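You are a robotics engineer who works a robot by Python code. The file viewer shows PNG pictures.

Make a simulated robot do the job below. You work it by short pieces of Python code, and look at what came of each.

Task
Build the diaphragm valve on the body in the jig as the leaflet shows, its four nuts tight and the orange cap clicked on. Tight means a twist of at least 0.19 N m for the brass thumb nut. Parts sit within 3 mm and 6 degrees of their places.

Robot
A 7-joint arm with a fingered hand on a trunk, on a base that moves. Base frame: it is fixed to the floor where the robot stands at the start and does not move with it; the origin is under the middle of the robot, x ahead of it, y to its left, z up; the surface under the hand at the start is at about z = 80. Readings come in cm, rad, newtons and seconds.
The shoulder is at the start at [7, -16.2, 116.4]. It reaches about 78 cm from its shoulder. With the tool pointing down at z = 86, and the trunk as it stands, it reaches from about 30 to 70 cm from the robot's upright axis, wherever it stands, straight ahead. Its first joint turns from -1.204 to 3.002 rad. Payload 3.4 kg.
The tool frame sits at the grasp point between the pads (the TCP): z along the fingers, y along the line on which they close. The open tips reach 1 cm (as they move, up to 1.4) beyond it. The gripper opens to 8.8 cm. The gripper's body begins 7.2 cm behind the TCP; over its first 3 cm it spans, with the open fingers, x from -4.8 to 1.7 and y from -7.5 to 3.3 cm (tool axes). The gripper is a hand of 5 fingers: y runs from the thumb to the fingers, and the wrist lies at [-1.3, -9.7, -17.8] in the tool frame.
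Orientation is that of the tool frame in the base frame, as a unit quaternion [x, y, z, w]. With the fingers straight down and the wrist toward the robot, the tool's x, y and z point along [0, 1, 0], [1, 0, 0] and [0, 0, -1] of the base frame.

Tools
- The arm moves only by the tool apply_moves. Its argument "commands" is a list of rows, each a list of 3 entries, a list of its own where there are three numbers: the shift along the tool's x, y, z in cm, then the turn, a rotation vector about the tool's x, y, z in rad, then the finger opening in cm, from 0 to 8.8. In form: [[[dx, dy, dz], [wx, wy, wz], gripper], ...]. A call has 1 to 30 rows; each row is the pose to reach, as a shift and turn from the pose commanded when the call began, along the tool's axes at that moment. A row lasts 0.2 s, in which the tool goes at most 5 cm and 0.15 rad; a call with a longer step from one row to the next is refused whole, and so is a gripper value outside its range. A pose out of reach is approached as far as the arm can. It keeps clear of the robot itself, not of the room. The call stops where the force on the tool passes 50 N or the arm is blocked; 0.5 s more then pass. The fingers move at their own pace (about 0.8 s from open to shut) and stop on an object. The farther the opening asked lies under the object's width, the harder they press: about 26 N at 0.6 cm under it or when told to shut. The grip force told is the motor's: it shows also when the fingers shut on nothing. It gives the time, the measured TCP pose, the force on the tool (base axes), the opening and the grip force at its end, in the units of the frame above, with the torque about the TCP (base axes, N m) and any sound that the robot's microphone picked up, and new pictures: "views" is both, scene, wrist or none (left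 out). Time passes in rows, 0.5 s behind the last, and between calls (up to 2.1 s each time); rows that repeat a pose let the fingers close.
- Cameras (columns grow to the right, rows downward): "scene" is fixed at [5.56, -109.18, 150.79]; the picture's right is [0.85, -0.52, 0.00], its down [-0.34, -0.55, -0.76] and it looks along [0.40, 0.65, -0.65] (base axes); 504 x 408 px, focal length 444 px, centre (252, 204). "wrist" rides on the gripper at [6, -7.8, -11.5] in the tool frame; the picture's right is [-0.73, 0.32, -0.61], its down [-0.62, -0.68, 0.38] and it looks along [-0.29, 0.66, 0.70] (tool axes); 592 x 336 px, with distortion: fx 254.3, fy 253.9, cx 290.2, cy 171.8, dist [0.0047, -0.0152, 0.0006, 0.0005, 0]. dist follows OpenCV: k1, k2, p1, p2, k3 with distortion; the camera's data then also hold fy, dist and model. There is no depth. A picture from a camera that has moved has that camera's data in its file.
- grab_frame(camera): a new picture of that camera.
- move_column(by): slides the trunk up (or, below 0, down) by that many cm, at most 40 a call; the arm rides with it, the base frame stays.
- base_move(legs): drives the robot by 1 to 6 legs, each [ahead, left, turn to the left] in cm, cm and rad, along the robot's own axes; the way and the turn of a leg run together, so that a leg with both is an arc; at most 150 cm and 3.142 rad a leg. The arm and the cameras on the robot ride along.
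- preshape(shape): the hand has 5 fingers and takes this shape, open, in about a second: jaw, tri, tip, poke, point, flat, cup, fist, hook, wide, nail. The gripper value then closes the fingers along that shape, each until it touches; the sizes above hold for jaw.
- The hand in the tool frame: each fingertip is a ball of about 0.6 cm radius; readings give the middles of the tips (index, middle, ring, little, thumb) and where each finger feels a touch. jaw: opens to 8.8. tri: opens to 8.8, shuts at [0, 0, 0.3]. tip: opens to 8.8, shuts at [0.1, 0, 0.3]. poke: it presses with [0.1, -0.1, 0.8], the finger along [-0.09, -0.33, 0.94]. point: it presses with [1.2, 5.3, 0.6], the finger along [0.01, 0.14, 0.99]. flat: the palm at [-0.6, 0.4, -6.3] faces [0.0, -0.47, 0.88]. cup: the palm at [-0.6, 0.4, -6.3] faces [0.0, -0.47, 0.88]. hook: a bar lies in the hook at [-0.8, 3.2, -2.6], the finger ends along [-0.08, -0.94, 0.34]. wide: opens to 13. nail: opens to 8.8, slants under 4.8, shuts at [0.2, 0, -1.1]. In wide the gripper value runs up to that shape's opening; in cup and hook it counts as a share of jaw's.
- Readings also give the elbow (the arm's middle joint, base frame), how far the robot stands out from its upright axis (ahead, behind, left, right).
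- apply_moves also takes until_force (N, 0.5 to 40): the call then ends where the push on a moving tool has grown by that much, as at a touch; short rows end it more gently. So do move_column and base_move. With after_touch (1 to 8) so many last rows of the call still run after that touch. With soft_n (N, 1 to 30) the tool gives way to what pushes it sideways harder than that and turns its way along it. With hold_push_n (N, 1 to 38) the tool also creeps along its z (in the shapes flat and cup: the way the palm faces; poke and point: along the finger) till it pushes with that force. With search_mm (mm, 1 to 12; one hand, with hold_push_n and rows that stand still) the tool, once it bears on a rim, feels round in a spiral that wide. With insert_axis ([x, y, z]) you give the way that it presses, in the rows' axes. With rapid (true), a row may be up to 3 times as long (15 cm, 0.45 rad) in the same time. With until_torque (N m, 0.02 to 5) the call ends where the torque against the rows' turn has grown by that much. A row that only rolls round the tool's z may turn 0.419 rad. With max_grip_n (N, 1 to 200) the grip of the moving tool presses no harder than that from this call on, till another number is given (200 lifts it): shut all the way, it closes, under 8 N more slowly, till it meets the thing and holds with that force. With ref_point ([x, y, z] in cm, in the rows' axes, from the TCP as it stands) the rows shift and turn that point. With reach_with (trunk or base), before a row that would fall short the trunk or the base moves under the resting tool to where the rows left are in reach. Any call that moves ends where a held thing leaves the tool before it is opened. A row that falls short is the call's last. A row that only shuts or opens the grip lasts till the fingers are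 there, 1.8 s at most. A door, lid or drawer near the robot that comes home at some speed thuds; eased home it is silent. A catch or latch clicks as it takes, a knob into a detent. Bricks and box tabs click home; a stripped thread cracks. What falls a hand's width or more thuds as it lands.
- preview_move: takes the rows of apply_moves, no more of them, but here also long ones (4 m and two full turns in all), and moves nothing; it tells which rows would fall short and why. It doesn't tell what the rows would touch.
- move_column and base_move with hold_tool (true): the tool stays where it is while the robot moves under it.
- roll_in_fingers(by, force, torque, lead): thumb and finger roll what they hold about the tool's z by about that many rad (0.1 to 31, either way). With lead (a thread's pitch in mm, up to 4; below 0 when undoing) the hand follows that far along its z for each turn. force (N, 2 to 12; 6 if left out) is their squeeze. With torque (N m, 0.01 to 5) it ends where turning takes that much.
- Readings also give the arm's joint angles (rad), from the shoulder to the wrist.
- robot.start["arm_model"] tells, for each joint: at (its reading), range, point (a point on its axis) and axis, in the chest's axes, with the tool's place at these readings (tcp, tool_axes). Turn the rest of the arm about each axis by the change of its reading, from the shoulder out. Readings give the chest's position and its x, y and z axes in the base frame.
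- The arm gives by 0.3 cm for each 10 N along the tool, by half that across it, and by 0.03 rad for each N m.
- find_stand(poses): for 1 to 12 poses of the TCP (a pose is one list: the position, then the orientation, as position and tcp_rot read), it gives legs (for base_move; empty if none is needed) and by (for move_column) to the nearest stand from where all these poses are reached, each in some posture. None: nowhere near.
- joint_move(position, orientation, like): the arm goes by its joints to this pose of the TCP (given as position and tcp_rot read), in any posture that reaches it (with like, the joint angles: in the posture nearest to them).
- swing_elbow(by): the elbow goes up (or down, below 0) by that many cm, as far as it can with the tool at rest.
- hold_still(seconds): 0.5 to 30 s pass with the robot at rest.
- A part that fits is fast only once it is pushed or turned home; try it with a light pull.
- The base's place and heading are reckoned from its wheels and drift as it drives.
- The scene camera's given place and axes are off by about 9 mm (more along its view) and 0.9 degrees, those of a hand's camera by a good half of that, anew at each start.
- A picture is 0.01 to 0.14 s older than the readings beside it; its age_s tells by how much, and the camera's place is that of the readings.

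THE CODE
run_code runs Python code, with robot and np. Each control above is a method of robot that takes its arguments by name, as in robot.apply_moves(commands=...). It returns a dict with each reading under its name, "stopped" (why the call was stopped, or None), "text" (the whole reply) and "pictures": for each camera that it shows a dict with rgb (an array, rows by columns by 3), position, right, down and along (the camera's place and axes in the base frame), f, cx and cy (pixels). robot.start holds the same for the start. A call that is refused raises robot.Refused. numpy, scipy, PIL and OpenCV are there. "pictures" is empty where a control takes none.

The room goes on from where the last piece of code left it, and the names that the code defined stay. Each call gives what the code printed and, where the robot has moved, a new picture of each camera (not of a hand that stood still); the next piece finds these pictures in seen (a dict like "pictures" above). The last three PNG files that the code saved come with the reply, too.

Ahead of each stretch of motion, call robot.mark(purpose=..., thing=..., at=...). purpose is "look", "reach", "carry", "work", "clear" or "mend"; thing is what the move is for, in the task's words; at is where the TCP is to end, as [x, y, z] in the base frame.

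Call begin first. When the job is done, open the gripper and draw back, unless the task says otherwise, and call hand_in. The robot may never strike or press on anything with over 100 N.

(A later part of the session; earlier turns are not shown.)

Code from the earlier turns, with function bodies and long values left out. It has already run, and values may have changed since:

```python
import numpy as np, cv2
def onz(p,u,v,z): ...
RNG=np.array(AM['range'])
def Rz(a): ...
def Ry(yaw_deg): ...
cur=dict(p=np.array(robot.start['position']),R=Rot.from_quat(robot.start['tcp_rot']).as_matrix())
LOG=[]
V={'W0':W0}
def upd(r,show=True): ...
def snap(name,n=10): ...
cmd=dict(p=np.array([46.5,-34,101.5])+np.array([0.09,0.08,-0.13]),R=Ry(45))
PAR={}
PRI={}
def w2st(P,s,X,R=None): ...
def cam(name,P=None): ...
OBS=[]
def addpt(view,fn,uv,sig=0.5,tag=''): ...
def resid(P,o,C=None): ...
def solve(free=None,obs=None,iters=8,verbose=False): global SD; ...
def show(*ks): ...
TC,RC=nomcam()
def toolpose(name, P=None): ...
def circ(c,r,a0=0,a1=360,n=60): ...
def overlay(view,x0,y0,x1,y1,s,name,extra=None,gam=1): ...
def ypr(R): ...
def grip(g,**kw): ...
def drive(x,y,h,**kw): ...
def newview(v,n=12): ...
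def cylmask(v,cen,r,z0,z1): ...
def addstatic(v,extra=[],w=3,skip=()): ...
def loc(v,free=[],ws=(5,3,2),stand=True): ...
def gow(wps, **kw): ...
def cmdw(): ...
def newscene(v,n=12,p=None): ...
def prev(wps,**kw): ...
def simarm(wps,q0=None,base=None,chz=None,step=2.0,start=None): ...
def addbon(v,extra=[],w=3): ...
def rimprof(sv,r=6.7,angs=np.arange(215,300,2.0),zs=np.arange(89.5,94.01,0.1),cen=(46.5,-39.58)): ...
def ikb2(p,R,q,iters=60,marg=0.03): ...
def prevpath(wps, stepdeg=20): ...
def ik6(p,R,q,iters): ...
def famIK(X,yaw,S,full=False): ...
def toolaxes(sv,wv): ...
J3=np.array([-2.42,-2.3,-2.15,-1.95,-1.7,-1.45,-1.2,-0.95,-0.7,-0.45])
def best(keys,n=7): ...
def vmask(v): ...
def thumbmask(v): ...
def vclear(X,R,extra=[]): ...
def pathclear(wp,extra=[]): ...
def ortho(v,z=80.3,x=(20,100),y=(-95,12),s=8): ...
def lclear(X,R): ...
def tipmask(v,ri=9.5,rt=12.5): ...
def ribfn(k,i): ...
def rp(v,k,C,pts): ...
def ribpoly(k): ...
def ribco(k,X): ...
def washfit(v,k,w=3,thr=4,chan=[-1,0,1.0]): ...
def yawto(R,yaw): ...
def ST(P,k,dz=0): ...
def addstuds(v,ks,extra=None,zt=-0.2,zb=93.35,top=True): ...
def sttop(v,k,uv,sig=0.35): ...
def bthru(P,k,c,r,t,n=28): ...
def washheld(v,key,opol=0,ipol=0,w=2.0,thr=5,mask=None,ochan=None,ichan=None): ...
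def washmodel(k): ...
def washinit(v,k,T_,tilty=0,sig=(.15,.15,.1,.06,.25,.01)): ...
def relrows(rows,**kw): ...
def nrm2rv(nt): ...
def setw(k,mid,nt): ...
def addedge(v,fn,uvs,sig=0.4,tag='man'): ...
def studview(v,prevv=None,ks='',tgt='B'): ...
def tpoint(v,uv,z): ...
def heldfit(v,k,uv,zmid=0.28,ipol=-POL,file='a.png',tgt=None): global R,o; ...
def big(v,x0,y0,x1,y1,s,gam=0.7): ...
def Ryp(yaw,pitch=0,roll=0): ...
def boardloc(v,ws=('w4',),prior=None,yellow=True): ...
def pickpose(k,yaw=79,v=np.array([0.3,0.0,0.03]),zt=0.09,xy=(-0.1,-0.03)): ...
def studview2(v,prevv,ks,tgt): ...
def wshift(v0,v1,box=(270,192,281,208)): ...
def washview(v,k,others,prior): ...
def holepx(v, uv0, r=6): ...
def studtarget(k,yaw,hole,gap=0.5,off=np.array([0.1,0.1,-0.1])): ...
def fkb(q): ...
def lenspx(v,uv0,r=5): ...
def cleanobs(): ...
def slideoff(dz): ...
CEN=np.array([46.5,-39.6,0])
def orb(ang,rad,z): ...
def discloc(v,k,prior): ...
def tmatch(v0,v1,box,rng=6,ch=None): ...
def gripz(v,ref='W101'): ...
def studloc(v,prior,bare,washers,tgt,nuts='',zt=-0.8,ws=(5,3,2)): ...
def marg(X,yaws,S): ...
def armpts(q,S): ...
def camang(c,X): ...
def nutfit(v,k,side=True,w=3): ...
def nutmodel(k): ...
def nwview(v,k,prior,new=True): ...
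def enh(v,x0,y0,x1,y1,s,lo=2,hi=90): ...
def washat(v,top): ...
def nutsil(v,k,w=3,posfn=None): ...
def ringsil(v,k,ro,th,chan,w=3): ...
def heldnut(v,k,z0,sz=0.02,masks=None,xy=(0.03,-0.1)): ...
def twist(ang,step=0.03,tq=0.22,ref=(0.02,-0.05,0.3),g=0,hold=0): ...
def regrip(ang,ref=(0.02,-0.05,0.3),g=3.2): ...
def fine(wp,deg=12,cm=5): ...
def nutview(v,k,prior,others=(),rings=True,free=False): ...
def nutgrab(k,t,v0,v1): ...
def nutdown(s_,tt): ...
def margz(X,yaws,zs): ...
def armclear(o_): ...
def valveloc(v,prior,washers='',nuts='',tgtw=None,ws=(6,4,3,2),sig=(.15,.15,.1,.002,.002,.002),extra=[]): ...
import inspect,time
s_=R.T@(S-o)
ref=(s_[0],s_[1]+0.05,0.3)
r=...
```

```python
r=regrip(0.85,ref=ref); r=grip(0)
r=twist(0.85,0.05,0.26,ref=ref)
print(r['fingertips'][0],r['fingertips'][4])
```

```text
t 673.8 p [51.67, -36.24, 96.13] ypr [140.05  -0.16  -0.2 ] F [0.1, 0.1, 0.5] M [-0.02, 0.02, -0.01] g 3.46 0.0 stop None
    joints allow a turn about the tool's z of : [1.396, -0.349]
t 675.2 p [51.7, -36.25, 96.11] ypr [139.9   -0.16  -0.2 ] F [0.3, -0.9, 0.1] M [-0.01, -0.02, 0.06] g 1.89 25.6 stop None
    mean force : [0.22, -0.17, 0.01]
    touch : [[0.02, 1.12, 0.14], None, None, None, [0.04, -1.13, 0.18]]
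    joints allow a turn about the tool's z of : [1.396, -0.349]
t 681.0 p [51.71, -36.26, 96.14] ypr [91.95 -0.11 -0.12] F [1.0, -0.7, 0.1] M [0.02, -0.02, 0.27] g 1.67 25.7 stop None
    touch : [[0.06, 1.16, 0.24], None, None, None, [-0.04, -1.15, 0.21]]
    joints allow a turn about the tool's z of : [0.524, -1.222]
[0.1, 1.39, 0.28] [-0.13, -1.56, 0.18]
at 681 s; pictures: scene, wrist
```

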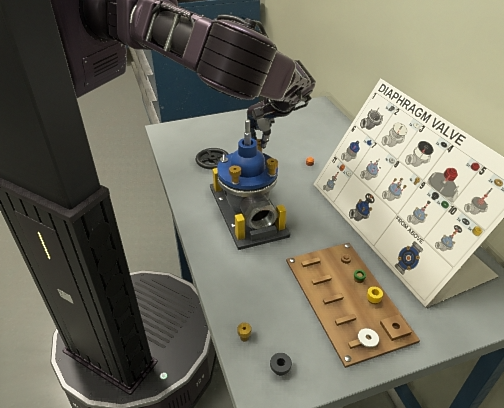

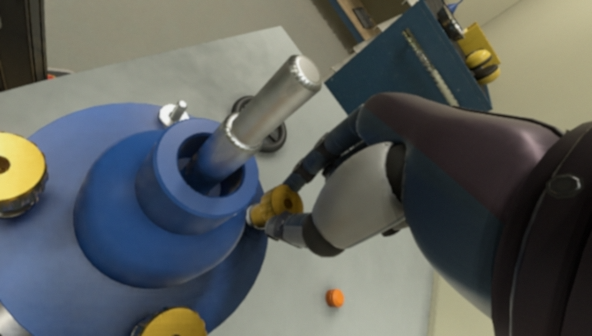

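```python
r=upd(robot.hold_still(seconds=0.5))
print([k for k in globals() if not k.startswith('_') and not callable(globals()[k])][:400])
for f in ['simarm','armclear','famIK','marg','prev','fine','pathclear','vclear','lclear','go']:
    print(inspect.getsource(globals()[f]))
```

```text
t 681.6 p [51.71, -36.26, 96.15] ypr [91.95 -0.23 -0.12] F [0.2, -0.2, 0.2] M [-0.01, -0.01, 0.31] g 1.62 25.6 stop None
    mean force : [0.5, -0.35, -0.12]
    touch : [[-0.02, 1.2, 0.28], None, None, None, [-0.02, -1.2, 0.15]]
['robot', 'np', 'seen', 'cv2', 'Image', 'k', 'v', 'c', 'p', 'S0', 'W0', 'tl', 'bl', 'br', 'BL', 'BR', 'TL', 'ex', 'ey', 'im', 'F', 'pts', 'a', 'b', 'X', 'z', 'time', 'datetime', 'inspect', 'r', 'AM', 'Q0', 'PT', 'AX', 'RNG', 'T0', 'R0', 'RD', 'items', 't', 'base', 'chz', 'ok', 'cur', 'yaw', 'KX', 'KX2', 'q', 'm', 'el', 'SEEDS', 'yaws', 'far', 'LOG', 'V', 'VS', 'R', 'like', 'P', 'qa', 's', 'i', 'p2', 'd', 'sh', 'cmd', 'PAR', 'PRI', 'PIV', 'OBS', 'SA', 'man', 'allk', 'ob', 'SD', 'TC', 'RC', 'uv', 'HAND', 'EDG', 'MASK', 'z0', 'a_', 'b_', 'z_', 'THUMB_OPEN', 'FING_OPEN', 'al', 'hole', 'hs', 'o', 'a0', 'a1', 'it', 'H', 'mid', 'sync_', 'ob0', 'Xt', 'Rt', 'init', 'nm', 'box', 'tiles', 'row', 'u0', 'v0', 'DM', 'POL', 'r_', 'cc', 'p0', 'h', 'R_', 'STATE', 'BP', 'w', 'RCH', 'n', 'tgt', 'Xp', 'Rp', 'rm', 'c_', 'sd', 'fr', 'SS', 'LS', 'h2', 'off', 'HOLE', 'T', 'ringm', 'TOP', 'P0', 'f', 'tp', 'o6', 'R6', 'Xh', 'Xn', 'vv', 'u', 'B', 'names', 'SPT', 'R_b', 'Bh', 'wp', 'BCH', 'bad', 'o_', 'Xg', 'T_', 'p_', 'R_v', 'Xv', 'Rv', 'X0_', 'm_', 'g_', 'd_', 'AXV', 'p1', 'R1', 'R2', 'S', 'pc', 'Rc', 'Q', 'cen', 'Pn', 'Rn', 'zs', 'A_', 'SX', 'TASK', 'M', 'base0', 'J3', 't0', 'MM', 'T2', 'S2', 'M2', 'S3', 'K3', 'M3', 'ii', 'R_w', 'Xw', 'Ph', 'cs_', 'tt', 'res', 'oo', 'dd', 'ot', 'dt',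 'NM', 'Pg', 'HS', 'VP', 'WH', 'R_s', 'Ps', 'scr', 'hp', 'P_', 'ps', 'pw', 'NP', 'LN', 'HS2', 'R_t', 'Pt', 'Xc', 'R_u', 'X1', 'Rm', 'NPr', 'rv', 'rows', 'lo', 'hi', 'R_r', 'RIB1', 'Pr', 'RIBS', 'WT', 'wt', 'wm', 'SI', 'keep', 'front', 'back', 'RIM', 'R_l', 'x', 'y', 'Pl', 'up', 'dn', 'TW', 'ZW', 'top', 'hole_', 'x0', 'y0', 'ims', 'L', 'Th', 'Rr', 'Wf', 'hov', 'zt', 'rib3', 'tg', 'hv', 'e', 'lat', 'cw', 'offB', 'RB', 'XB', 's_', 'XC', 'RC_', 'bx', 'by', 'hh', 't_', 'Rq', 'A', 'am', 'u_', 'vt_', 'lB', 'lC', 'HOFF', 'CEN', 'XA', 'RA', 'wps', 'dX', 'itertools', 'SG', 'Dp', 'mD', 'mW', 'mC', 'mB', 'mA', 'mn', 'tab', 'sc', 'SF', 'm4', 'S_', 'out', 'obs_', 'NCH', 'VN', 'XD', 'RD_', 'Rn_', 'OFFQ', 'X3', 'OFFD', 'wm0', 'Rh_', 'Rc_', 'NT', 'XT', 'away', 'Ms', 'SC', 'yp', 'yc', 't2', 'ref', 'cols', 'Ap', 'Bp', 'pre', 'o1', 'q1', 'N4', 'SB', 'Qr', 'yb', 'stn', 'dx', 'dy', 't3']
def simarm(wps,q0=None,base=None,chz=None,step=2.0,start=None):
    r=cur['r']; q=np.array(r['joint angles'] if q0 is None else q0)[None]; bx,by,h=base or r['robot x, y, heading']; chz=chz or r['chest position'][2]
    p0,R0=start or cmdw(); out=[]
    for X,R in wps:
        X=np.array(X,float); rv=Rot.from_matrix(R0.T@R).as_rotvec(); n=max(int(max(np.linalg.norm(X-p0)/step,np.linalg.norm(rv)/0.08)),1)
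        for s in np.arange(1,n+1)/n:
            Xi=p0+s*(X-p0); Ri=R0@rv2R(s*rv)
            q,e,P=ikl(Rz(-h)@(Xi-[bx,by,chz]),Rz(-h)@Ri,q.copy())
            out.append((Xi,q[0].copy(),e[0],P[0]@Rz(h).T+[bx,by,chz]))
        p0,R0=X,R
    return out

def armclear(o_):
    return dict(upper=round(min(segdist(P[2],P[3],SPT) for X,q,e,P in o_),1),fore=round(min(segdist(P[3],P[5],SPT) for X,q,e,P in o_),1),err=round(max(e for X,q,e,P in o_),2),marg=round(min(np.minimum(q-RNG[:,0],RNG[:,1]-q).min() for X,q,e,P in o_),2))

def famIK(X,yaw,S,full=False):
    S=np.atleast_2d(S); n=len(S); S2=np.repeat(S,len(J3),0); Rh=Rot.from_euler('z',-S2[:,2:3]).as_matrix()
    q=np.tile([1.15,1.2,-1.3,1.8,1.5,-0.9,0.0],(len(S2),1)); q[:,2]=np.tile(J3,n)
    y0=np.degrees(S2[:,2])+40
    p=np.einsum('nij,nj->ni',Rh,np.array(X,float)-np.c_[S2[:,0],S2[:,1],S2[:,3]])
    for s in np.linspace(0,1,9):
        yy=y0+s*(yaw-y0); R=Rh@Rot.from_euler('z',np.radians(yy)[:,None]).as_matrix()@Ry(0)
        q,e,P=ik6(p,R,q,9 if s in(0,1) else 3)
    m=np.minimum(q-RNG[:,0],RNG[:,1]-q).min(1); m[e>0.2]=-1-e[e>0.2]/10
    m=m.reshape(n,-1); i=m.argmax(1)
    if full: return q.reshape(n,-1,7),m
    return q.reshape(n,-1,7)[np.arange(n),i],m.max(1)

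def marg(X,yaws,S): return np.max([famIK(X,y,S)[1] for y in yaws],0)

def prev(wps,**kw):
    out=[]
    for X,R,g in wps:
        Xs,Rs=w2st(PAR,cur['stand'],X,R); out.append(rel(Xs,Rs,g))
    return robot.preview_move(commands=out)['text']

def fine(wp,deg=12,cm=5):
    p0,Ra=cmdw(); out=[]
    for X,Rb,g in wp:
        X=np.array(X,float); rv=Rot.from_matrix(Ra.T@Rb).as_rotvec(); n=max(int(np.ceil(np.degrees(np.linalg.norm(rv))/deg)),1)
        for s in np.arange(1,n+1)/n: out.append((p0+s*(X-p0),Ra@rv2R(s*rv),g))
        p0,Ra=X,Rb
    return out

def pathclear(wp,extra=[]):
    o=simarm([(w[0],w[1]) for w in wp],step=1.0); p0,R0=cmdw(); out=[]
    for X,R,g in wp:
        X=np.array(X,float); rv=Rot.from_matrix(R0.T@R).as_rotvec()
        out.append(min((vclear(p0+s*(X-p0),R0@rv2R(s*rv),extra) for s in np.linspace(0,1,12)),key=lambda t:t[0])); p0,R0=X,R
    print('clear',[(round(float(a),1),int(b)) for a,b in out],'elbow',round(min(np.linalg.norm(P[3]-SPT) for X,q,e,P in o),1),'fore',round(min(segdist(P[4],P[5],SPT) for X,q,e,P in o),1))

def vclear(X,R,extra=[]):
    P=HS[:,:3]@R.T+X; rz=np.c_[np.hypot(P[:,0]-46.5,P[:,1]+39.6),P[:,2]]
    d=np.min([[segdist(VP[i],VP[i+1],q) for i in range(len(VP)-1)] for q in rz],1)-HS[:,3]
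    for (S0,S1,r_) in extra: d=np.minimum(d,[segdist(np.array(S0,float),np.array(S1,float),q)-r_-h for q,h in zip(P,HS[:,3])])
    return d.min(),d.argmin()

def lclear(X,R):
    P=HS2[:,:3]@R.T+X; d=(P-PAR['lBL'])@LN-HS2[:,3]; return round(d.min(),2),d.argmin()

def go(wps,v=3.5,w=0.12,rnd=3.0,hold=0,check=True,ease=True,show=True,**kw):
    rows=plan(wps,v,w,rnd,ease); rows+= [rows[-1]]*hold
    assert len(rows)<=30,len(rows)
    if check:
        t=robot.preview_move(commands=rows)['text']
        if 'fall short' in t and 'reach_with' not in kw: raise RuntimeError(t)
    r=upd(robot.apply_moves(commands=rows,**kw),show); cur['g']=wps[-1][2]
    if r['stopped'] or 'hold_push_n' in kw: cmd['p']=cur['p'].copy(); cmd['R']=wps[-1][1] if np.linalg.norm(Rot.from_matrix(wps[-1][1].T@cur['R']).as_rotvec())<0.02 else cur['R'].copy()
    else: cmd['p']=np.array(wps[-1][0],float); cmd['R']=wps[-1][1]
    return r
at 682 s; pictures: scene, wrist
```

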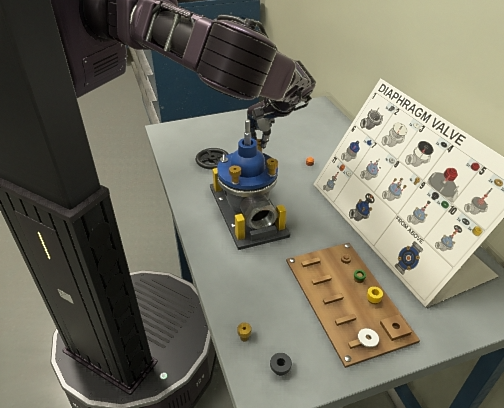

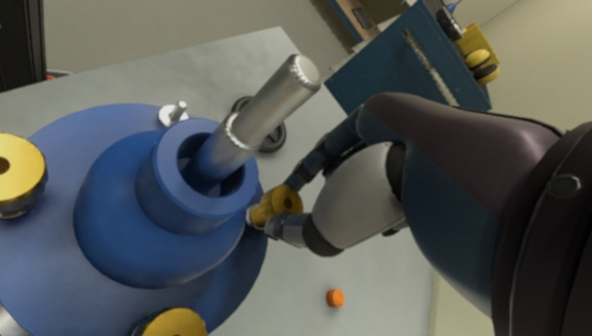

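```python
print([ (k,PAR[k].round(2)) for k in PAR if k.startswith('st') and k[2:].isdigit()])
print(CEN, ST(PAR,'A'), PAR['n3'])
print([l for l in LOG if 'robot x, y, heading' in l][:0] if False else '')
Mst=(14.5,-41,0.2)
p,R=cmdw(); print(p,ypr(R))
up=p+[0.5,0,11.5]
o_=simarm([(up,Ry(92))]); q1=o_[-1][1]; print(q1.round(2),armclear(o_))
bx,by,bh=cur['r']['robot x, y, heading']
Qd=Rz(Mst[2]-bh); Xafter=Qd@(up-[bx,by,0])+[Mst[0],Mst[1],0]; print(Xafter, 92+np.degrees(Mst[2]-bh))
for chz in (124.8,128,132):
  for yn in (60,75,90):
    N3=PAR['n3'][:3]; SA_=ST(PAR,'A')
    w1=[(N3+[0,0,6],Ry(yn)),(N3,Ry(yn)),(N3+[0,0,8],Ry(yn))]
    w2=[(np.array([45,-55,104.]),Ry(110)),(orb(0,9,104-CEN[2]),Ry(130)),(orb(50,8,103-CEN[2]),Ry(165)),(orb(90,7,102-CEN[2]),Ry(195)),(SA_+[0,0,4.5],Ry(215)),(SA_+[0,0,1.4],Ry(215)),(SA_+[0,0,1.4],Ry(175))]
    o1=simarm(w1,q0=q1,base=Mst,chz=chz,start=(Xafter+[0,0,chz-124.8],Qd@Ry(92)))
    o2=simarm(w2,q0=o1[-1][1],base=Mst,chz=chz,start=w1[-1])
    print(chz,yn,armclear(o1),armclear(o2),o2[-1][1].round(2))
```

```text
[('st0', array([-0.17, -0.25, -0.  ])), ('st1', array([-0., -0., -0.])), ('st2', array([-0.19, -0.04, -0.  ])), ('st3', array([-0.3 , -0.07, -0.  ])), ('st4', array([-0.06,  0.06, -0.  ])), ('st5', array([-0.32,  0.15, -0.  ])), ('st6', array([ 0.06,  0.21, -0.  ])), ('st7', array([ 0.12,  0.11, -0.  ]))]
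[ 46.5 -39.6   0. ] [ 43.25482672 -34.67607203  94.73813145] [ 28.32050462 -69.65945859  83.24241817]

[ 51.79068835 -36.20616304  96.1938079 ] [91.44  0.    0.  ]
[ 1.37  2.16 -1.46  2.27  2.21 -1.14 -1.15] {'upper': np.float64(26.3), 'fore': np.float64(14.7), 'err': np.float64(0.0), 'marg': np.float64(0.24)}
[ 42.83497393 -69.78340415 107.6938079 ] 74.5247872485099
124.8 60 {'upper': np.float64(40.6), 'fore': np.float64(43.3), 'err': np.float64(2.63), 'marg': np.float64(0.02)} {'upper': np.float64(24.4), 'fore': np.float64(12.3), 'err': np.float64(1.66), 'marg': np.float64(0.02)} [ 1.66  0.35 -2.07  1.95  2.2  -1.01 -1.63]
124.8 75 {'upper': np.float64(40.5), 'fore': np.float64(43.1), 'err': np.float64(3.32), 'marg': np.float64(0.02)} {'upper': np.float64(24.4), 'fore': np.float64(12.3), 'err': np.float64(0.71), 'marg': np.float64(0.02)} [ 1.66  0.35 -2.07  1.95  2.2  -1.01 -1.63]
124.8 90 {'upper': np.float64(40.3), 'fore': np.float64(42.7), 'err': np.float64(4.16), 'marg': np.float64(0.02)} {'upper': np.float64(24.4), 'fore': np.float64(12.3), 'err': np.float64(0.19), 'marg': np.float64(0.02)} [ 1.66  0.35 -2.07  1.95  2.2  -1.01 -1.63]
128 60 {'upper': np.float64(41.4), 'fore': np.float64(43.6), 'err': np.float64(5.72), 'marg': np.float64(0.02)} {'upper': np.float64(25.0), 'fore': np.float64(12.3), 'err': np.float64(0.08), 'marg': np.float64(0.02)} [ 1.54  0.36 -2.05  1.9   2.11 -1.03 -1.62]
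128 75 {'upper': np.float64(41.3), 'fore': np.float64(43.4), 'err': np.float64(5.42), 'marg': np.float64(0.02)} {'upper': np.float64(25.3), 'fore': np.float64(12.3), 'err': np.float64(0.0), 'marg': np.float64(0.04)} [ 1.57  0.35 -2.08  1.9   2.13 -1.   -1.64]
128 90 {'upper': np.float64(41.3), 'fore': np.float64(42.3), 'err': np.float64(11.09), 'marg': np.float64(0.02)} {'upper': np.float64(25.0), 'fore': np.float64(12.3), 'err': np.float64(0.17), 'marg': np.float64(0.02)} [ 1.54  0.36 -2.05  1.9   2.11 -1.03 -1.62]
132 60 {'upper': np.float64(42.8), 'fore': np.float64(44.0), 'err': np.float64(10.39), 'marg': np.float64(0.02)} {'upper': np.float64(27.0), 'fore': np.float64(12.3), 'err': np.float64(0.18), 'marg': np.float64(0.02)} [ 1.52  0.29 -2.17  1.82  2.13 -0.93 -1.72]
132 75 {'upper': np.float64(42.3), 'fore': np.float64(43.7), 'err': np.float64(8.88), 'marg': np.float64(0.02)} {'upper': np.float64(27.0), 'fore': np.float64(12.3), 'err': np.float64(0.91), 'marg': np.float64(0.02)} [ 1.52  0.29 -2.17  1.82  2.13 -0.93 -1.72]
132 90 {'upper': np.float64(41.2), 'fore': np.float64(40.0), 'err': np.float64(21.54), 'marg': np.float64(0.02)} {'upper': np.float64(38.7), 'fore': np.float64(22.0), 'err': np.float64(27.96), 'marg': np.float64(0.02)} [-1.13  2.55  0.25  2.05 -2.64 -0.38  2.98]
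at 682 s; pictures: none, as the robot has not moved
```

```python
print(RNG.round(2).tolist()); print(J3)
N3=PAR['n3'][:3].copy()
for yn in (30,45,60,75,90,105,120):
    q,m=famIK(N3,yn,[[14.5,-41,0.2,124.8]],full=True)
    print(yn,m[0].round(2), q[0][m[0].argmax()].round(2))
o1=simarm([(N3+[0,0,6],Ry(75)),(N3,Ry(75))],q0=q1,base=Mst,chz=124.8,start=(Xafter,Qd@Ry(92)))
for X,q,e,P in o1: print(X.round(1),q.round(2),round(e,2),P[3].round(1))
```

```text
[[-1.15, 2.97], [-0.4, 2.57], [-2.57, 2.57], [0.03, 2.51], [-2.86, 2.86], [-1.41, 1.41], [-3.0, 3.0]]
[-2.42 -2.3  -2.15 -1.95 -1.7  -1.45 -1.2  -0.95 -0.7  -0.45]
30 [ 0.15  0.27  0.33  0.33  0.33  0.33  0.33  0.19 -0.07 -0.35] [-0.7   1.61 -1.2   2.18  1.76  0.96 -0.83]
45 [ 0.15  0.27  0.37  0.37  0.37  0.37  0.37  0.22 -0.07 -0.4 ] [-0.66  1.66 -1.2   2.14  1.59  0.81 -0.84]
60 [ 0.15  0.27  0.41  0.41  0.41  0.41  0.41  0.26 -0.04 -0.48] [-0.6   1.69 -1.2   2.1   1.38  0.65 -0.82]
75 [ 0.15  0.17  0.29  0.39  0.43  0.43  0.43  0.34  0.01 -1.06] [-0.52  1.72 -1.2   2.08  1.1   0.48 -0.71]
90 [ 0.15 -0.55 -0.36 -0.18 -0.    0.14  0.45  0.43  0.1  -1.1 ] [-0.42  1.73 -1.2   2.07  0.62  0.34 -0.41]
105 [ 0.15 -1.12 -1.02 -0.9  -0.76 -0.62  0.44  0.44  0.22 -1.09] [-0.61  1.75 -0.95  2.07  0.06  0.29 -0.03]
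120 [ 0.15 -1.43 -1.38 -1.33 -1.27 -1.21  0.43  0.43  0.35 -0.28] [-0.2   1.7  -1.2   2.08 -0.86  0.4   0.69]
[ 41.5 -69.8 106. ] [ 1.37  2.2  -1.53  2.3   2.18 -1.1  -1.2 ] 0.0 [ 14.7 -84.4 128.1]
[ 40.2 -69.8 104.3] [ 1.37  2.23 -1.61  2.32  2.15 -1.06 -1.24] 0.0 [ 13.7 -84.1 128.1]
[ 38.9 -69.7 102.7] [ 1.37  2.26 -1.69  2.34  2.12 -1.02 -1.29] 0.0 [ 12.8 -83.7 128. ]
[ 37.6 -69.7 101. ] [ 1.37  2.29 -1.77  2.35  2.09 -0.98 -1.34] 0.0 [ 11.9 -83.3 127.9]
[ 36.2 -69.7  99.3] [ 1.38  2.31 -1.86  2.36  2.05 -0.94 -1.39] 0.0 [ 11.2 -83.  127.8]
[ 34.9 -69.7  97.6] [ 1.38  2.33 -1.95  2.35  2.02 -0.9  -1.45] 0.0 [ 10.5 -82.7 127.5]
[ 33.6 -69.7  96. ] [ 1.39  2.35 -2.03  2.34  1.98 -0.86 -1.5 ] 0.0 [ 10.  -82.5 127.2]
[ 32.3 -69.7  94.3] [ 1.4   2.36 -2.12  2.33  1.95 -0.83 -1.55] 0.0 [  9.5 -82.2 126.8]
[ 31.  -69.7  92.6] [ 1.42  2.37 -2.21  2.31  1.93 -0.8  -1.6 ] 0.0 [  9.  -82.  126.3]
[ 29.6 -69.7  90.9] [ 1.44  2.38 -2.29  2.28  1.9  -0.77 -1.66] 0.0 [  8.5 -81.7 125.7]
[ 28.3 -69.7  89.2] [ 1.47  2.39 -2.38  2.25  1.88 -0.75 -1.71] 0.0 [  8.  -81.4 125. ]
[ 28.3 -69.7  87.2] [ 1.53  2.37 -2.46  2.19  1.87 -0.72 -1.73] 0.0 [  8.7 -81.8 123.6]
[ 28.3 -69.7  85.2] [ 1.59  2.34 -2.55  2.14  1.85 -0.69 -1.75] 0.0 [  9.3 -82.  122.2]
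[ 28.3 -69.7  83.2] [ 1.69  2.36 -2.55  2.08  1.81 -0.72 -1.75] 3.32 [  9.1 -81.7 120.2]
at 682 s; pictures: none, as the robot has not moved
```

```python
def pv(wl,tgt,dz=0,first=None):
    bx,by,bh=cur['r']['robot x, y, heading']; Qd=Rz(bh-tgt[2])
    wp=list(first or [])
    for X,yw in wl:
        wp.append((Qd@(np.array(X,float)-[tgt[0],tgt[1],0])+[bx,by,-dz],Qd@(Ry(yw) if np.isscalar(yw) else yw),3.0))
    wp=fine(wp,25)
    t=prev(wp); return len(wp),t
SA_=ST(PAR,'A')
def tripA(yn): return [(N3+[0,0,6],yn),(N3,yn),(N3+[0,0,8],yn),([45,-55,104.],110),(orb(0,9,104),130),(orb(50,8,103),165),(orb(90,7,102),195),(SA_+[0,0,4.5],215),(SA_+[0,0,1.4],215),(SA_+[0,0,1.4],170)]
for yn in (60,75,90):
    for dz in (0,):
        print(yn,dz,pv(tripA(yn),Mst,dz,first=[(up,Ry(92),3)]))
```

```text
60 0 (16, 'would fall short: row 3, 6, 7 (row 3: joint 2, 3 at its end (1 is at the shoulder); short by 0.4 cm and 0.0 rad; another posture of the arm reaches the last pose; with reach_with the robot looks for a place from which the rows are in reach)\nfingertips at the last pose, as now bent (base frame): [[40.8, -2.9, 95.7], [42.2, -1.9, 101.0], [42.2, -0.5, 101.5], [42.1, 0.5, 101.9], [43.6, -2.3, 95.8]]')
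75 0 (15, 'every row is in reach\nfingertips at the last pose, as now bent (base frame): [[40.8, -2.9, 95.7], [42.2, -1.9, 101.0], [42.2, -0.5, 101.5], [42.1, 0.5, 101.9], [43.6, -2.3, 95.8]]')
90 0 (14, 'every row is in reach\nfingertips at the last pose, as now bent (base frame): [[40.8, -2.9, 95.7], [42.2, -1.9, 101.0], [42.2, -0.5, 101.5], [42.1, 0.5, 101.9], [43.6, -2.3, 95.8]]')
at 682 s; pictures: scene, wrist
```

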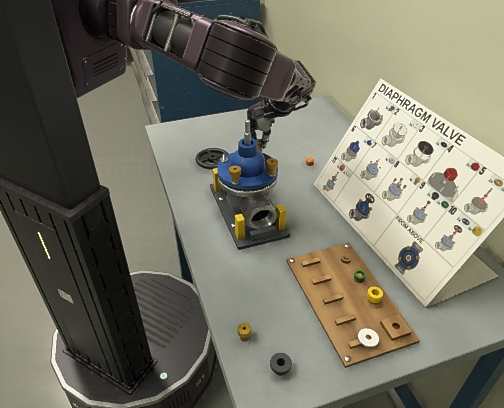

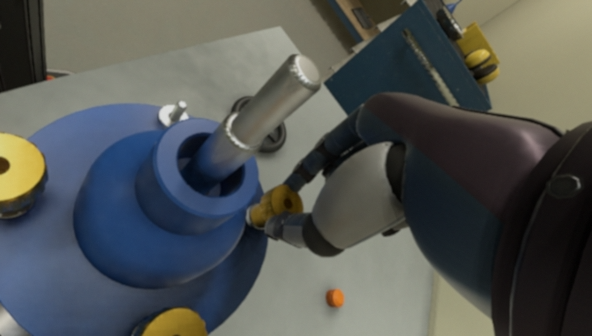

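```python
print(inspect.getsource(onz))
newscene('S168') 
c=cam('S168')
for uv in [(145,125),(180,237),(215,350),(233,407)]: print(onz(c,np.array(uv,float),80.2))
print(cur['r'].get('stands out'))
print([ (k,V[k]['base'] if 'base' in V[k] else None) for k in list(V)[:3]], V['W160'].keys())
```

```text
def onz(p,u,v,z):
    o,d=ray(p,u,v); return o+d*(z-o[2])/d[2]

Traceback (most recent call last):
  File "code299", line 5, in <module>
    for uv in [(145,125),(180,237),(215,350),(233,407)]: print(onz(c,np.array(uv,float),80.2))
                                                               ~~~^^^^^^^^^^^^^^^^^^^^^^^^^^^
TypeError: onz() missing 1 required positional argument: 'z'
at 682 s; pictures: none, as the robot has not moved
```

```python
for uv in [(145,125),(180,237),(215,350),(233,407)]: print(onz(c,uv[0],uv[1],80.2))
import re
bs=[]
for l in LOG:
    try:
        b=tuple(np.round(l['robot x, y, heading'],1)) if isinstance(l,dict) else None
        if b and (not bs or np.abs(np.array(bs[-1])-b).max()>0.5): bs.append(b)
    except Exception as e: pass
print(bs, type(LOG[-1]))
```

```text
[39.9576235 10.980429  80.2      ]
[ 29.04363994 -39.63342039  80.2       ]
[ 22.71374988 -68.74190334  80.2       ]
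[ 20.50201329 -79.15647405  80.2       ]
[(np.float64(0.3), np.float64(-19.9), np.float64(0.0)), (np.float64(12.8), np.float64(-11.3), np.float64(-0.2)), (np.float64(18.0), np.float64(-12.3), np.float64(0.6)), (np.float64(8.0), np.float64(-20.1), np.float64(-0.1)), (np.float64(10.0), np.float64(-41.9), np.float64(0.1)), (np.float64(-4.1), np.float64(-40.4), np.float64(-0.2)), (np.float64(16.6), np.float64(-17.3), np.float64(0.5))] <class 'dict'>
at 682 s; pictures: none, as the robot has not moved
```

```python
print([(k,V[k]['base'] if 'base' in V[k] else list(V[k].keys())) for k in list(V)[-1:]])
print([k for k in V if k.startswith('S')])
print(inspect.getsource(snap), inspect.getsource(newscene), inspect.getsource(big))
c=cam('S168'); bx,by,bh=cur['r']['robot x, y, heading']
def rb(x,y,z,b=None):
    b=b or (bx,by,bh); return Rz(b[2])@np.array([x,y,0.])+[b[0],b[1],z]
ex=[np.array([rb(0,0,z) for z in (20,130)])]+[circ(rb(0,0,z),rr,0,359) for z,rr in ((80,13.9),(20,26.1),(30,26.1))]
overlay('S168',0,0,300,408,3,'a.png',extra=ex,gam=0.5)
```

```text
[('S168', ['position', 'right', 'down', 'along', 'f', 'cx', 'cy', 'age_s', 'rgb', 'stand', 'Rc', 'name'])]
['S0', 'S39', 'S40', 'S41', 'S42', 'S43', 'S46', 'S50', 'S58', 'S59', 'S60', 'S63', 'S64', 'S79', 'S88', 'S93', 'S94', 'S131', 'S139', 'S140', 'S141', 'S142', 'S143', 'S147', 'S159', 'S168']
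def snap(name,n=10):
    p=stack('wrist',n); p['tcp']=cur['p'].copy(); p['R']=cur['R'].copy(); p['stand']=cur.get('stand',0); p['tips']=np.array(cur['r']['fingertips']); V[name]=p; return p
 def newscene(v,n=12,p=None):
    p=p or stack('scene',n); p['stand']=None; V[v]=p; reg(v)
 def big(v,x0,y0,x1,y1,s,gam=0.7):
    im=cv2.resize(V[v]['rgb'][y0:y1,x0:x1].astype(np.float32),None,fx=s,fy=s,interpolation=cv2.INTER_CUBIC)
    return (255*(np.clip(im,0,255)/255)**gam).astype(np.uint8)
at 682 s; pictures: a.png
```

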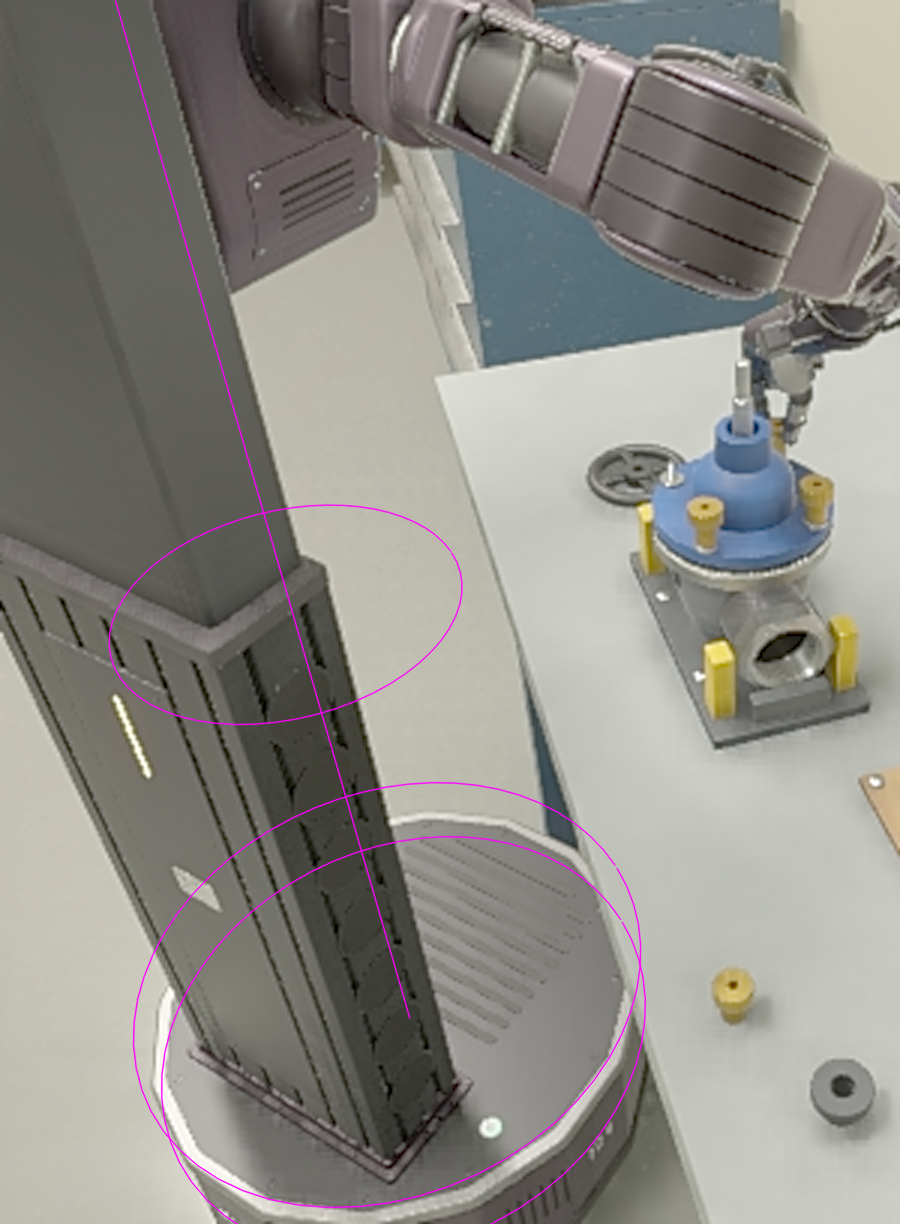

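```python
p,R=cmdw()
robot.mark(purpose='clear',thing='brass thumb nut',at=[52.5,-36.2,107.7])
r=grip(3.6,max_grip_n=6)
wp=[(p+[0,0,3],Ry(92),3.8),(p+[0.8,0,11.5],Ry(100),4.2)]
pathclear(wp)
r=gow(wp,v=3.0)
robot.mark(purpose='reach',thing='brass thumb nut',at=[28.3,-69.7,89])
r=drive(14.5,-41,0.2)
print(r['text'])
```

```text
t 682.9 p [51.67, -36.23, 96.21] ypr [91.38 -0.34 -0.  ] F [0.4, 0.0, -0.1] M [-0.01, 0.04, -0.02] g 3.77 0.0 stop None
    mean force : [0.06, -0.3, -0.74]
    joints allow a turn about the tool's z of : [0.524, -1.222]
clear [(1.9, 1), (2.8, 1)] elbow 31.7 fore 13.7
t 684.6 p [52.51, -36.27, 107.65] ypr [100.1    0.04  -0.46] F [-0.5, 0.3, 0.2] M [-0.06, 0.0, 0.0] g 4.15 0.0 stop None
    joints allow a turn about the tool's z of : [0.873, -2.443]
t 686.3 p [42.92, -70.44, 107.63] ypr [82.43 -0.14 -0.34] F [-0.9, -0.2, 0.9] M [0.02, -0.03, -0.01] g 4.15 0.0 stop None
   base [14.92, -40.91, 0.204]
time: 686.3
position: [42.92, -70.44, 107.63]
tcp_rot: [0.066, 0.998, 0.001, 0.003]
wrist_force: [-0.9, -0.2, 0.9]
moment: [0.02, -0.03, -0.01]
grip_width: 4.15
grasp_force: 0.0
shape: tip
fingertips: [[-0.03, 2.71, 0.27], [-0.66, -0.28, -3.9], [-2.04, -0.65, -4.7], [-2.95, -0.69, -5.13], [-0.04, -2.81, 0.25]]
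joint angles: [1.363, 2.119, -1.433, 2.243, 2.238, -1.215, -1.257]
elbow: [17.34, -85.19, 128.09]
trunk travel left (down, up): [-73.4, 20.6]
robot x, y, heading: [14.92, -40.91, 0.204]
stands out: [27.2, 26.1, 26.1, 51.6]
chest position: [14.81, -41.59, 124.77]
chest axes: [[0.98, 0.1992, 0.0023], [-0.1992, 0.9799, 0.0059], [-0.0011, -0.0062, 1.0]]
at 686 s; pictures: scene, wrist
```

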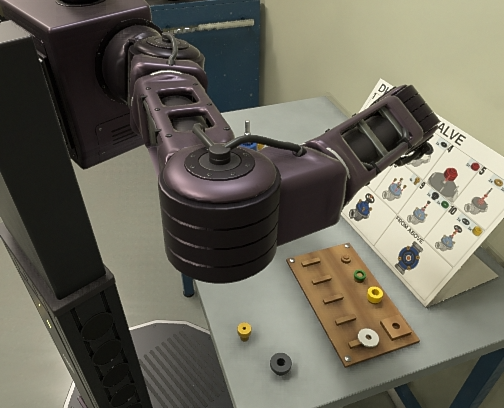

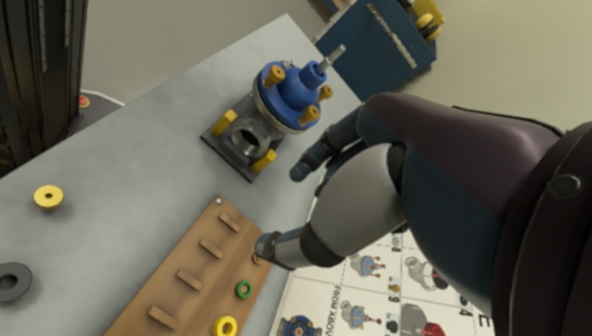

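```python
newview('W169',24)
v='W169'
ex=nutmodel('n3')+[circ(PAR['green'][:3],PAR['greend'][0],0,359),circ(PAR['yellow'][:3],PAR['yellowd'][0],0,359)]+nutmodel('nC')+nutmodel('nD')+nutmodel('nB')+[circ(np.array([29.5,-78,82.5]),1.6,0,359)]
overlay(v,0,0,400,336,3,'a.png',extra=ex,gam=0.7)
print([k for k in PAR if not k.startswith('v_')])
```

```text
['he', 'sc', 'st0', 'st1', 'valve', 'vd', 'jfr', 'nut4', 'nut2', 'wh0', 'yellow', 'post_fl', 'blue_h1', 'lBL', 'nut1', 'pin', 'w1', 'w4', 'wheelhub', 'screw1', 'lBR', 'w3', 'blue_h3', 'white_h', 'blackhub', 'disc', 'wh1', 'bscrew2', 'post_bl', 'w2', 'post_fr', 'screw2', 'orange', 'blue_h2', 'jfl', 'jbl', 'spindle_top', 'bscrew', 'wh2', 'jig', 'post', 'plate', 'flange', 'white', 'wd', 'black', 'bd', 'lTL', 'table', 'white2', 'h9', 'h10', 'h11', 'wheel', 'bon', 'bond', 'fb', 'pe', 'h12', 'wr', 'h13', 'h14', 'stop', 'st2', 'won', 'bh', 'h21', 'h22', 'kon', 'pinon', 'st3', 'red', 'rd', 'st4', 'h28', 'h29', 'h30', 'h31', 'ron', 'brass', 'green', 'sp', 'spd', 'board', 'brassd', 'greend', 'yellowd', 'discd', 'wad', 'h39', 'h40', 'son', 'h46', 'bn', 'bnd', 'bnh', 'h53', 'h55', 'h56', 'h57', 'bo', 'st5', 'w1b', 'h66', 'h67', 'h68', 'h69', 'h72', 'h73', 'rib1', 'rib2', 'rib3', 'rib4', 'ribd', 'w1c', 'sv', 'wt', 'h76', 'h77', 'h78', 'h79', 'h80', 'h82', 'h83', 'w1d', 'w3b', 'h92', 'h93', 'w3c', 'w4b', 'st6', 'n2', 'nd', 'n1', 'n3', 'hn1', 'hn1s', 'nD', 'hn2', 'hn2b', 'nC', 'st7', 'n4', 'hn4', 'hn4b', 'hB2', 'nB', 'st8']
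at 686 s; pictures: a.png
```

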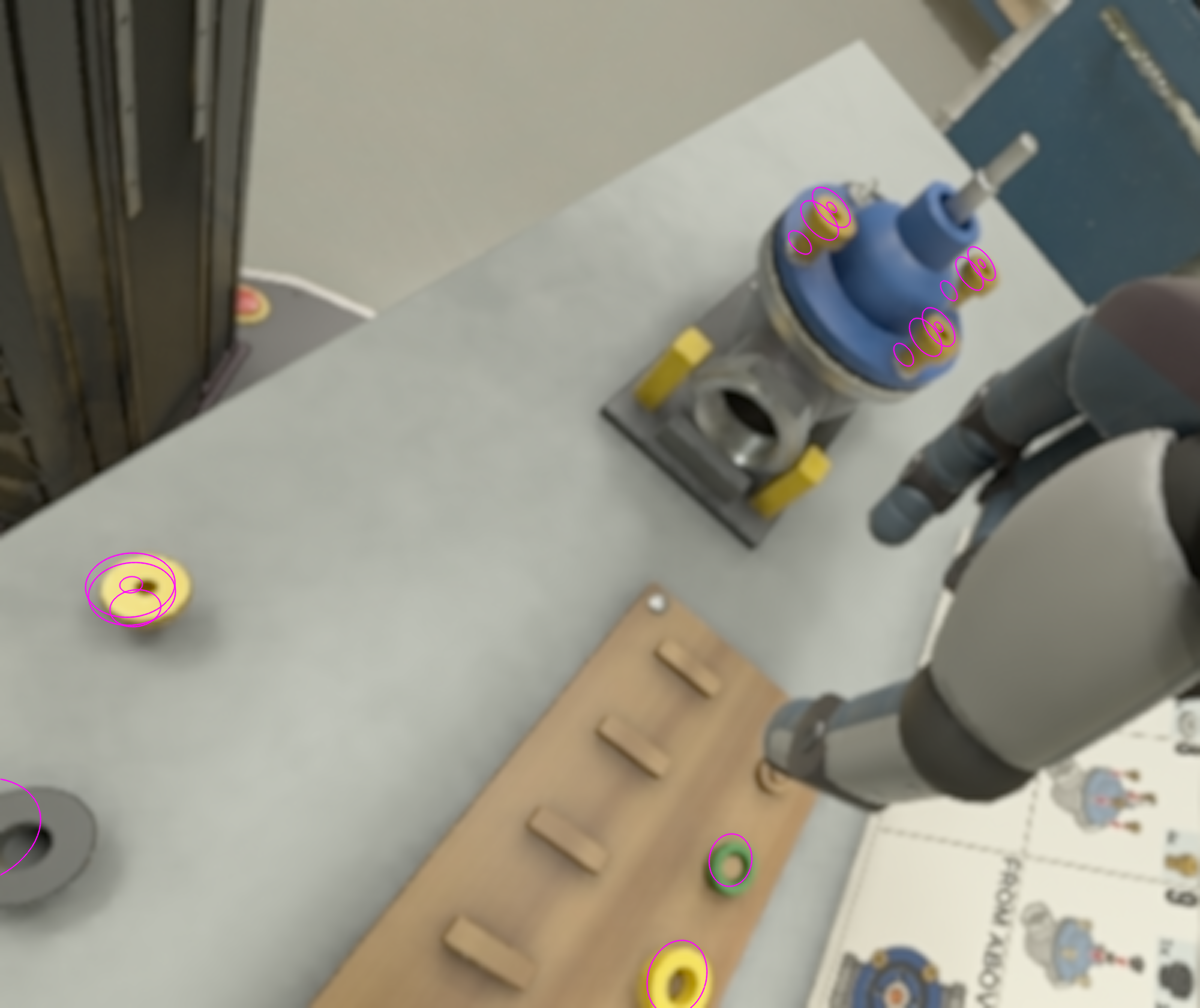

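```python
v='W169'
def P3(x,y): return ((x+0.5)/3-0.5,(y+0.5)/3-0.5)
tmp=[]
for k,uv in (('n3',P3(146,586)),('green',P3(734,866)),('yellow',P3(683,984)),('nD',P3(837,214)),('nC',P3(938,333)),('nB',P3(983,275))):
    tmp.append(dict(view=v,tag='pt'+k,fn=(lambda P,k=k:P[k][:3][None]),needcam=False,idx=None,uv=np.array([uv]),n=None,sig=1.0))
print([o for o in OBS if o['n'] is None][-1])
```

```text
{'view': 'W129', 'fn': <function <lambda> at 0x7fd74973e980>, 'uv': array([[357.30490112, 290.20797729]]), 'n': None, 'sig': 0.15, 'tag': 'trk'}
at 686 s; pictures: none, as the robot has not moved
```

```python
v='W169'
for k,uv in (('n3',P3(146,586)),('green',P3(734,866)),('yellow',P3(683,984)),('nD',P3(837,214)),('nC',P3(938,333)),('nB',P3(983,275))):
    addpt(v,(lambda P,k=k:P[k][:3][None]),uv,sig=0.8,tag='pt'+k)
PRI['v_'+v]=(np.zeros(6),np.array([.05,.05,.1,.004,.004,.002]))
solve(free=['st8','v_'+v]); show('st8','v_'+v)
nutsil(v,'n3'); ringsil(v,'yellow',PAR['yellowd'][0],1,[.5,.5,-1]); ringsil(v,'green',PAR['greend'][0],1,[-1,1,0])
addstatic(v,vmask(v),skip=('wheel',)); addbon(v,[cylmask(v,ST(PAR,k),1.45,92.9,96.5) for k in 'ABCD'])
loc(v,ws=(3,2,2))
o,R=toolpose(v); print(o,ypr(R),cur['p'])
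ex=nutmodel('n3')+[circ(PAR['green'][:3],PAR['greend'][0],0,359),circ(PAR['yellow'][:3],PAR['yellowd'][0],0,359)]+nutmodel('nC')+nutmodel('nD')+nutmodel('nB')
overlay(v,0,0,400,336,3,'a.png',extra=ex,gam=0.7)
```

```text
fit: n 12 median|r| 0.586
st8 [-0.4258  0.0366  0.0055] +- [0.154 0.141 0.004]
v_W169 [-0.0014 -0.0002  0.0353  0.0039  0.0007  0.0002] +- [0.05  0.05  0.081 0.003 0.004 0.002]
fit: n 269 median|r| 0.412
fit: n 247 median|r| 0.242
fit: n 247 median|r| 0.246
v_W169 [ 0.0001 -0.0006  0.2368  0.0091  0.0241  0.0002] +- [0.05  0.05  0.026 0.001 0.001 0.002]
st8 [ 0.1471 -0.1082  0.016 ] +- [0.101 0.064 0.002]
[ 43.35876608 -70.68655139 107.72486201] [83.4  -0.52  0.95] [ 42.92 -70.44 107.63]
at 686 s; pictures: a.png
```

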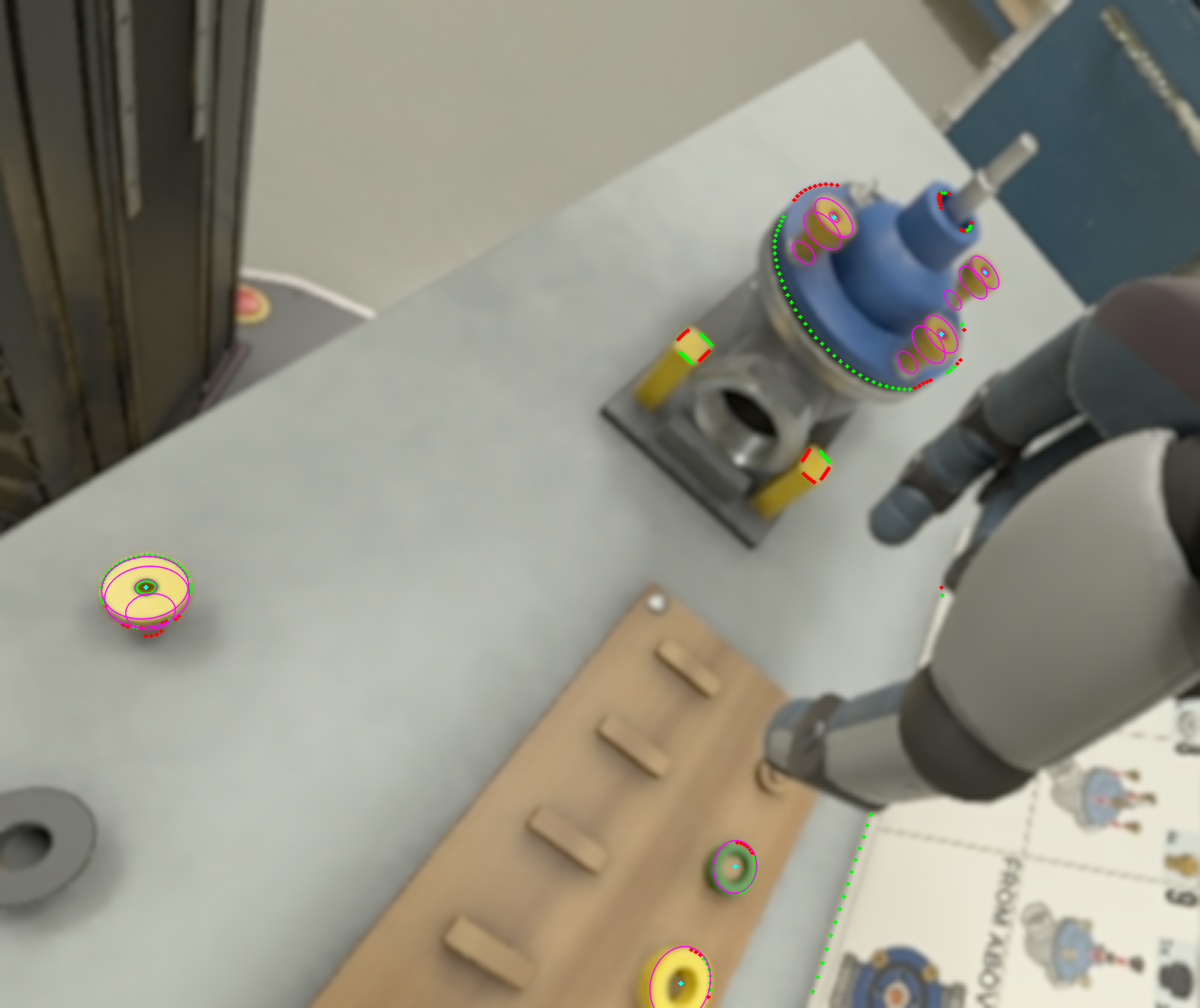

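```python
print(cur['p'],ypr(cur['R']),V[v]['position'], ypr(V[v]['Rc']@RC.T))
r=upd(robot.hold_still(seconds=0.5)); print(r['chest position'],r['chest axes'])
PRI['v_'+v]=(np.zeros(6),np.array([.05,.05,.1,.002,.002,.002])); PAR['v_'+v][:]=0
n3old=PAR['n3'].copy(); PRI['n3']=(n3old.copy(),np.array([.3,.3,.03]))
loc(v,free=['n3'],ws=(3,2,2)); print(n3old)
o,R=toolpose(v); print(o,ypr(R),cur['p'])
for o_ in OBS:
    if o_['view']==v: rr=resid(PAR,o_); print(o_['tag'],len(rr),np.mean(rr).round(2),np.std(rr).round(2),end=' | ')
```

```text
[ 42.92 -70.44 107.63] [82.43 -0.14 -0.34] [ 35.91 -77.58 118.99] [82.48 -0.18 -0.49]
t 686.9 p [42.86, -70.49, 107.58] ypr [82.43 -0.02 -0.34] F [0.0, -0.2, -0.3] M [0.02, -0.01, 0.0] g 4.15 0.0 stop None
    mean force : [-0.22, -0.07, 0.09]
[14.86, -41.28, 124.8] [[0.9799, 0.1994, 0.0011], [-0.1994, 0.9799, 0.0033], [-0.0005, -0.0034, 1.0]]
fit: n 290 median|r| 0.365
fit: n 336 median|r| 0.281
fit: n 379 median|r| 0.288
v_W169 [-0.0011  0.0006  0.0526 -0.0005 -0.0047  0.0001] +- [0.05  0.05  0.029 0.001 0.001 0.002]
st8 [-0.3362  0.3579 -0.0047] +- [0.1   0.066 0.002]
n3 [ 28.371 -69.335  83.413] +- [0.005 0.015 0.009]
[ 28.32050462 -69.65945859  83.24241817]
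[ 42.53187477 -70.22558291 107.67359357] [82.22 -0.19 -0.76] [ 42.86 -70.49 107.58]
ptn3 2 0.09 0.57 | ptgreen 2 0.08 0.1 | ptyellow 2 -0.12 0.27 | ptnD 2 -0.19 0.56 | ptnC 2 0.78 0.32 | ptnB 2 -0.76 0.93 | n3_i 17 -0.53 0.41 | n3_f 20 -0.01 0.23 | n3_b 9 0.07 1.0 | n3_hs-1 6 0.09 0.06 | yellow_sil 9 -0.26 0.16 | green_sil 16 0.06 0.26 | post-1-10 6 0.18 0.09 | post-1-11 6 -0.19 0.03 | post-1-12 6 0.11 0.02 | post-1-13 6 0.16 0.07 | post1-10 6 0.45 0.08 | post1-11 6 -0.18 0.01 | post1-12 6 0.22 0.14 | post1-13 6 0.08 0.12 | plate_l 19 -0.43 0.16 | leaf_b 10 -1.26 1.12 | bo_f 56 -0.1 0.54 | bo_b 17 -0.57 0.3 |
at 687 s; pictures: scene, wrist
```

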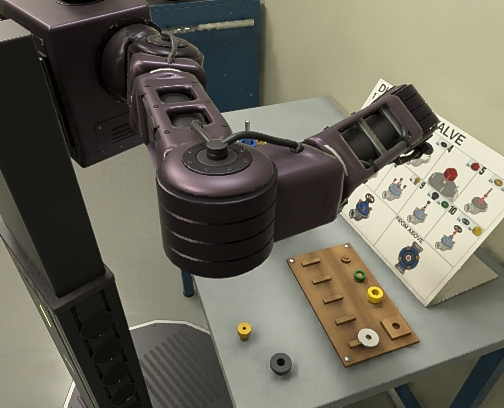

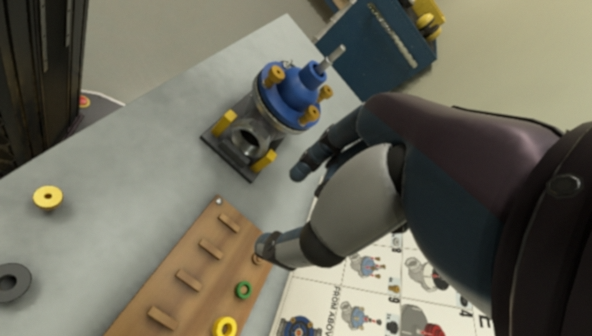

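```python
PAR['n3'][:]=[28.35,-69.45,83.24]; PRI['n3']=(PAR['n3'].copy(),np.array([.3,.3,.02])); N3=PAR['n3'].copy()
robot.mark(purpose='reach',thing='brass thumb nut',at=[28.7,-69.8,83.1])
cmd['R']=w2st(PAR,8,N3,Ry(82.2))[1]
wp=[(N3+[1.5,0,7],Ry(90),4.2),(N3+[0,0,2.0],Ry(90),4.2)]
r=gow(wp,v=4.0)
o,R,t=nutview('W170','n3',PAR['v_W169'])
overlay('W170',150,150,400,336,4,'a.png',extra=nutmodel('n3'),gam=0.7)
```

```text
t 689.0 p [28.93, -69.62, 85.14] ypr [90.34 -0.11 -0.23] F [-0.4, -0.9, -0.8] M [-0.02, -0.05, -0.01] g 4.15 0.1 stop None
    joints allow a turn about the tool's z of : [0.698, -2.269]
fit: n 50 median|r| 0.202
fit: n 70 median|r| 0.184
fit: n 70 median|r| 0.194
fit: n 70 median|r| 0.196
v_W170 [ 0.2095 -0.4384  0.2878  0.0005 -0.0063 -0.0004] +- [0.036 0.039 0.034 0.002 0.002 0.002]
nut top in tool [0.37 0.15 2.26] [90.13 -0.02 -0.49] by reading 1.9
at 689 s; pictures: scene, wrist, a.png
```

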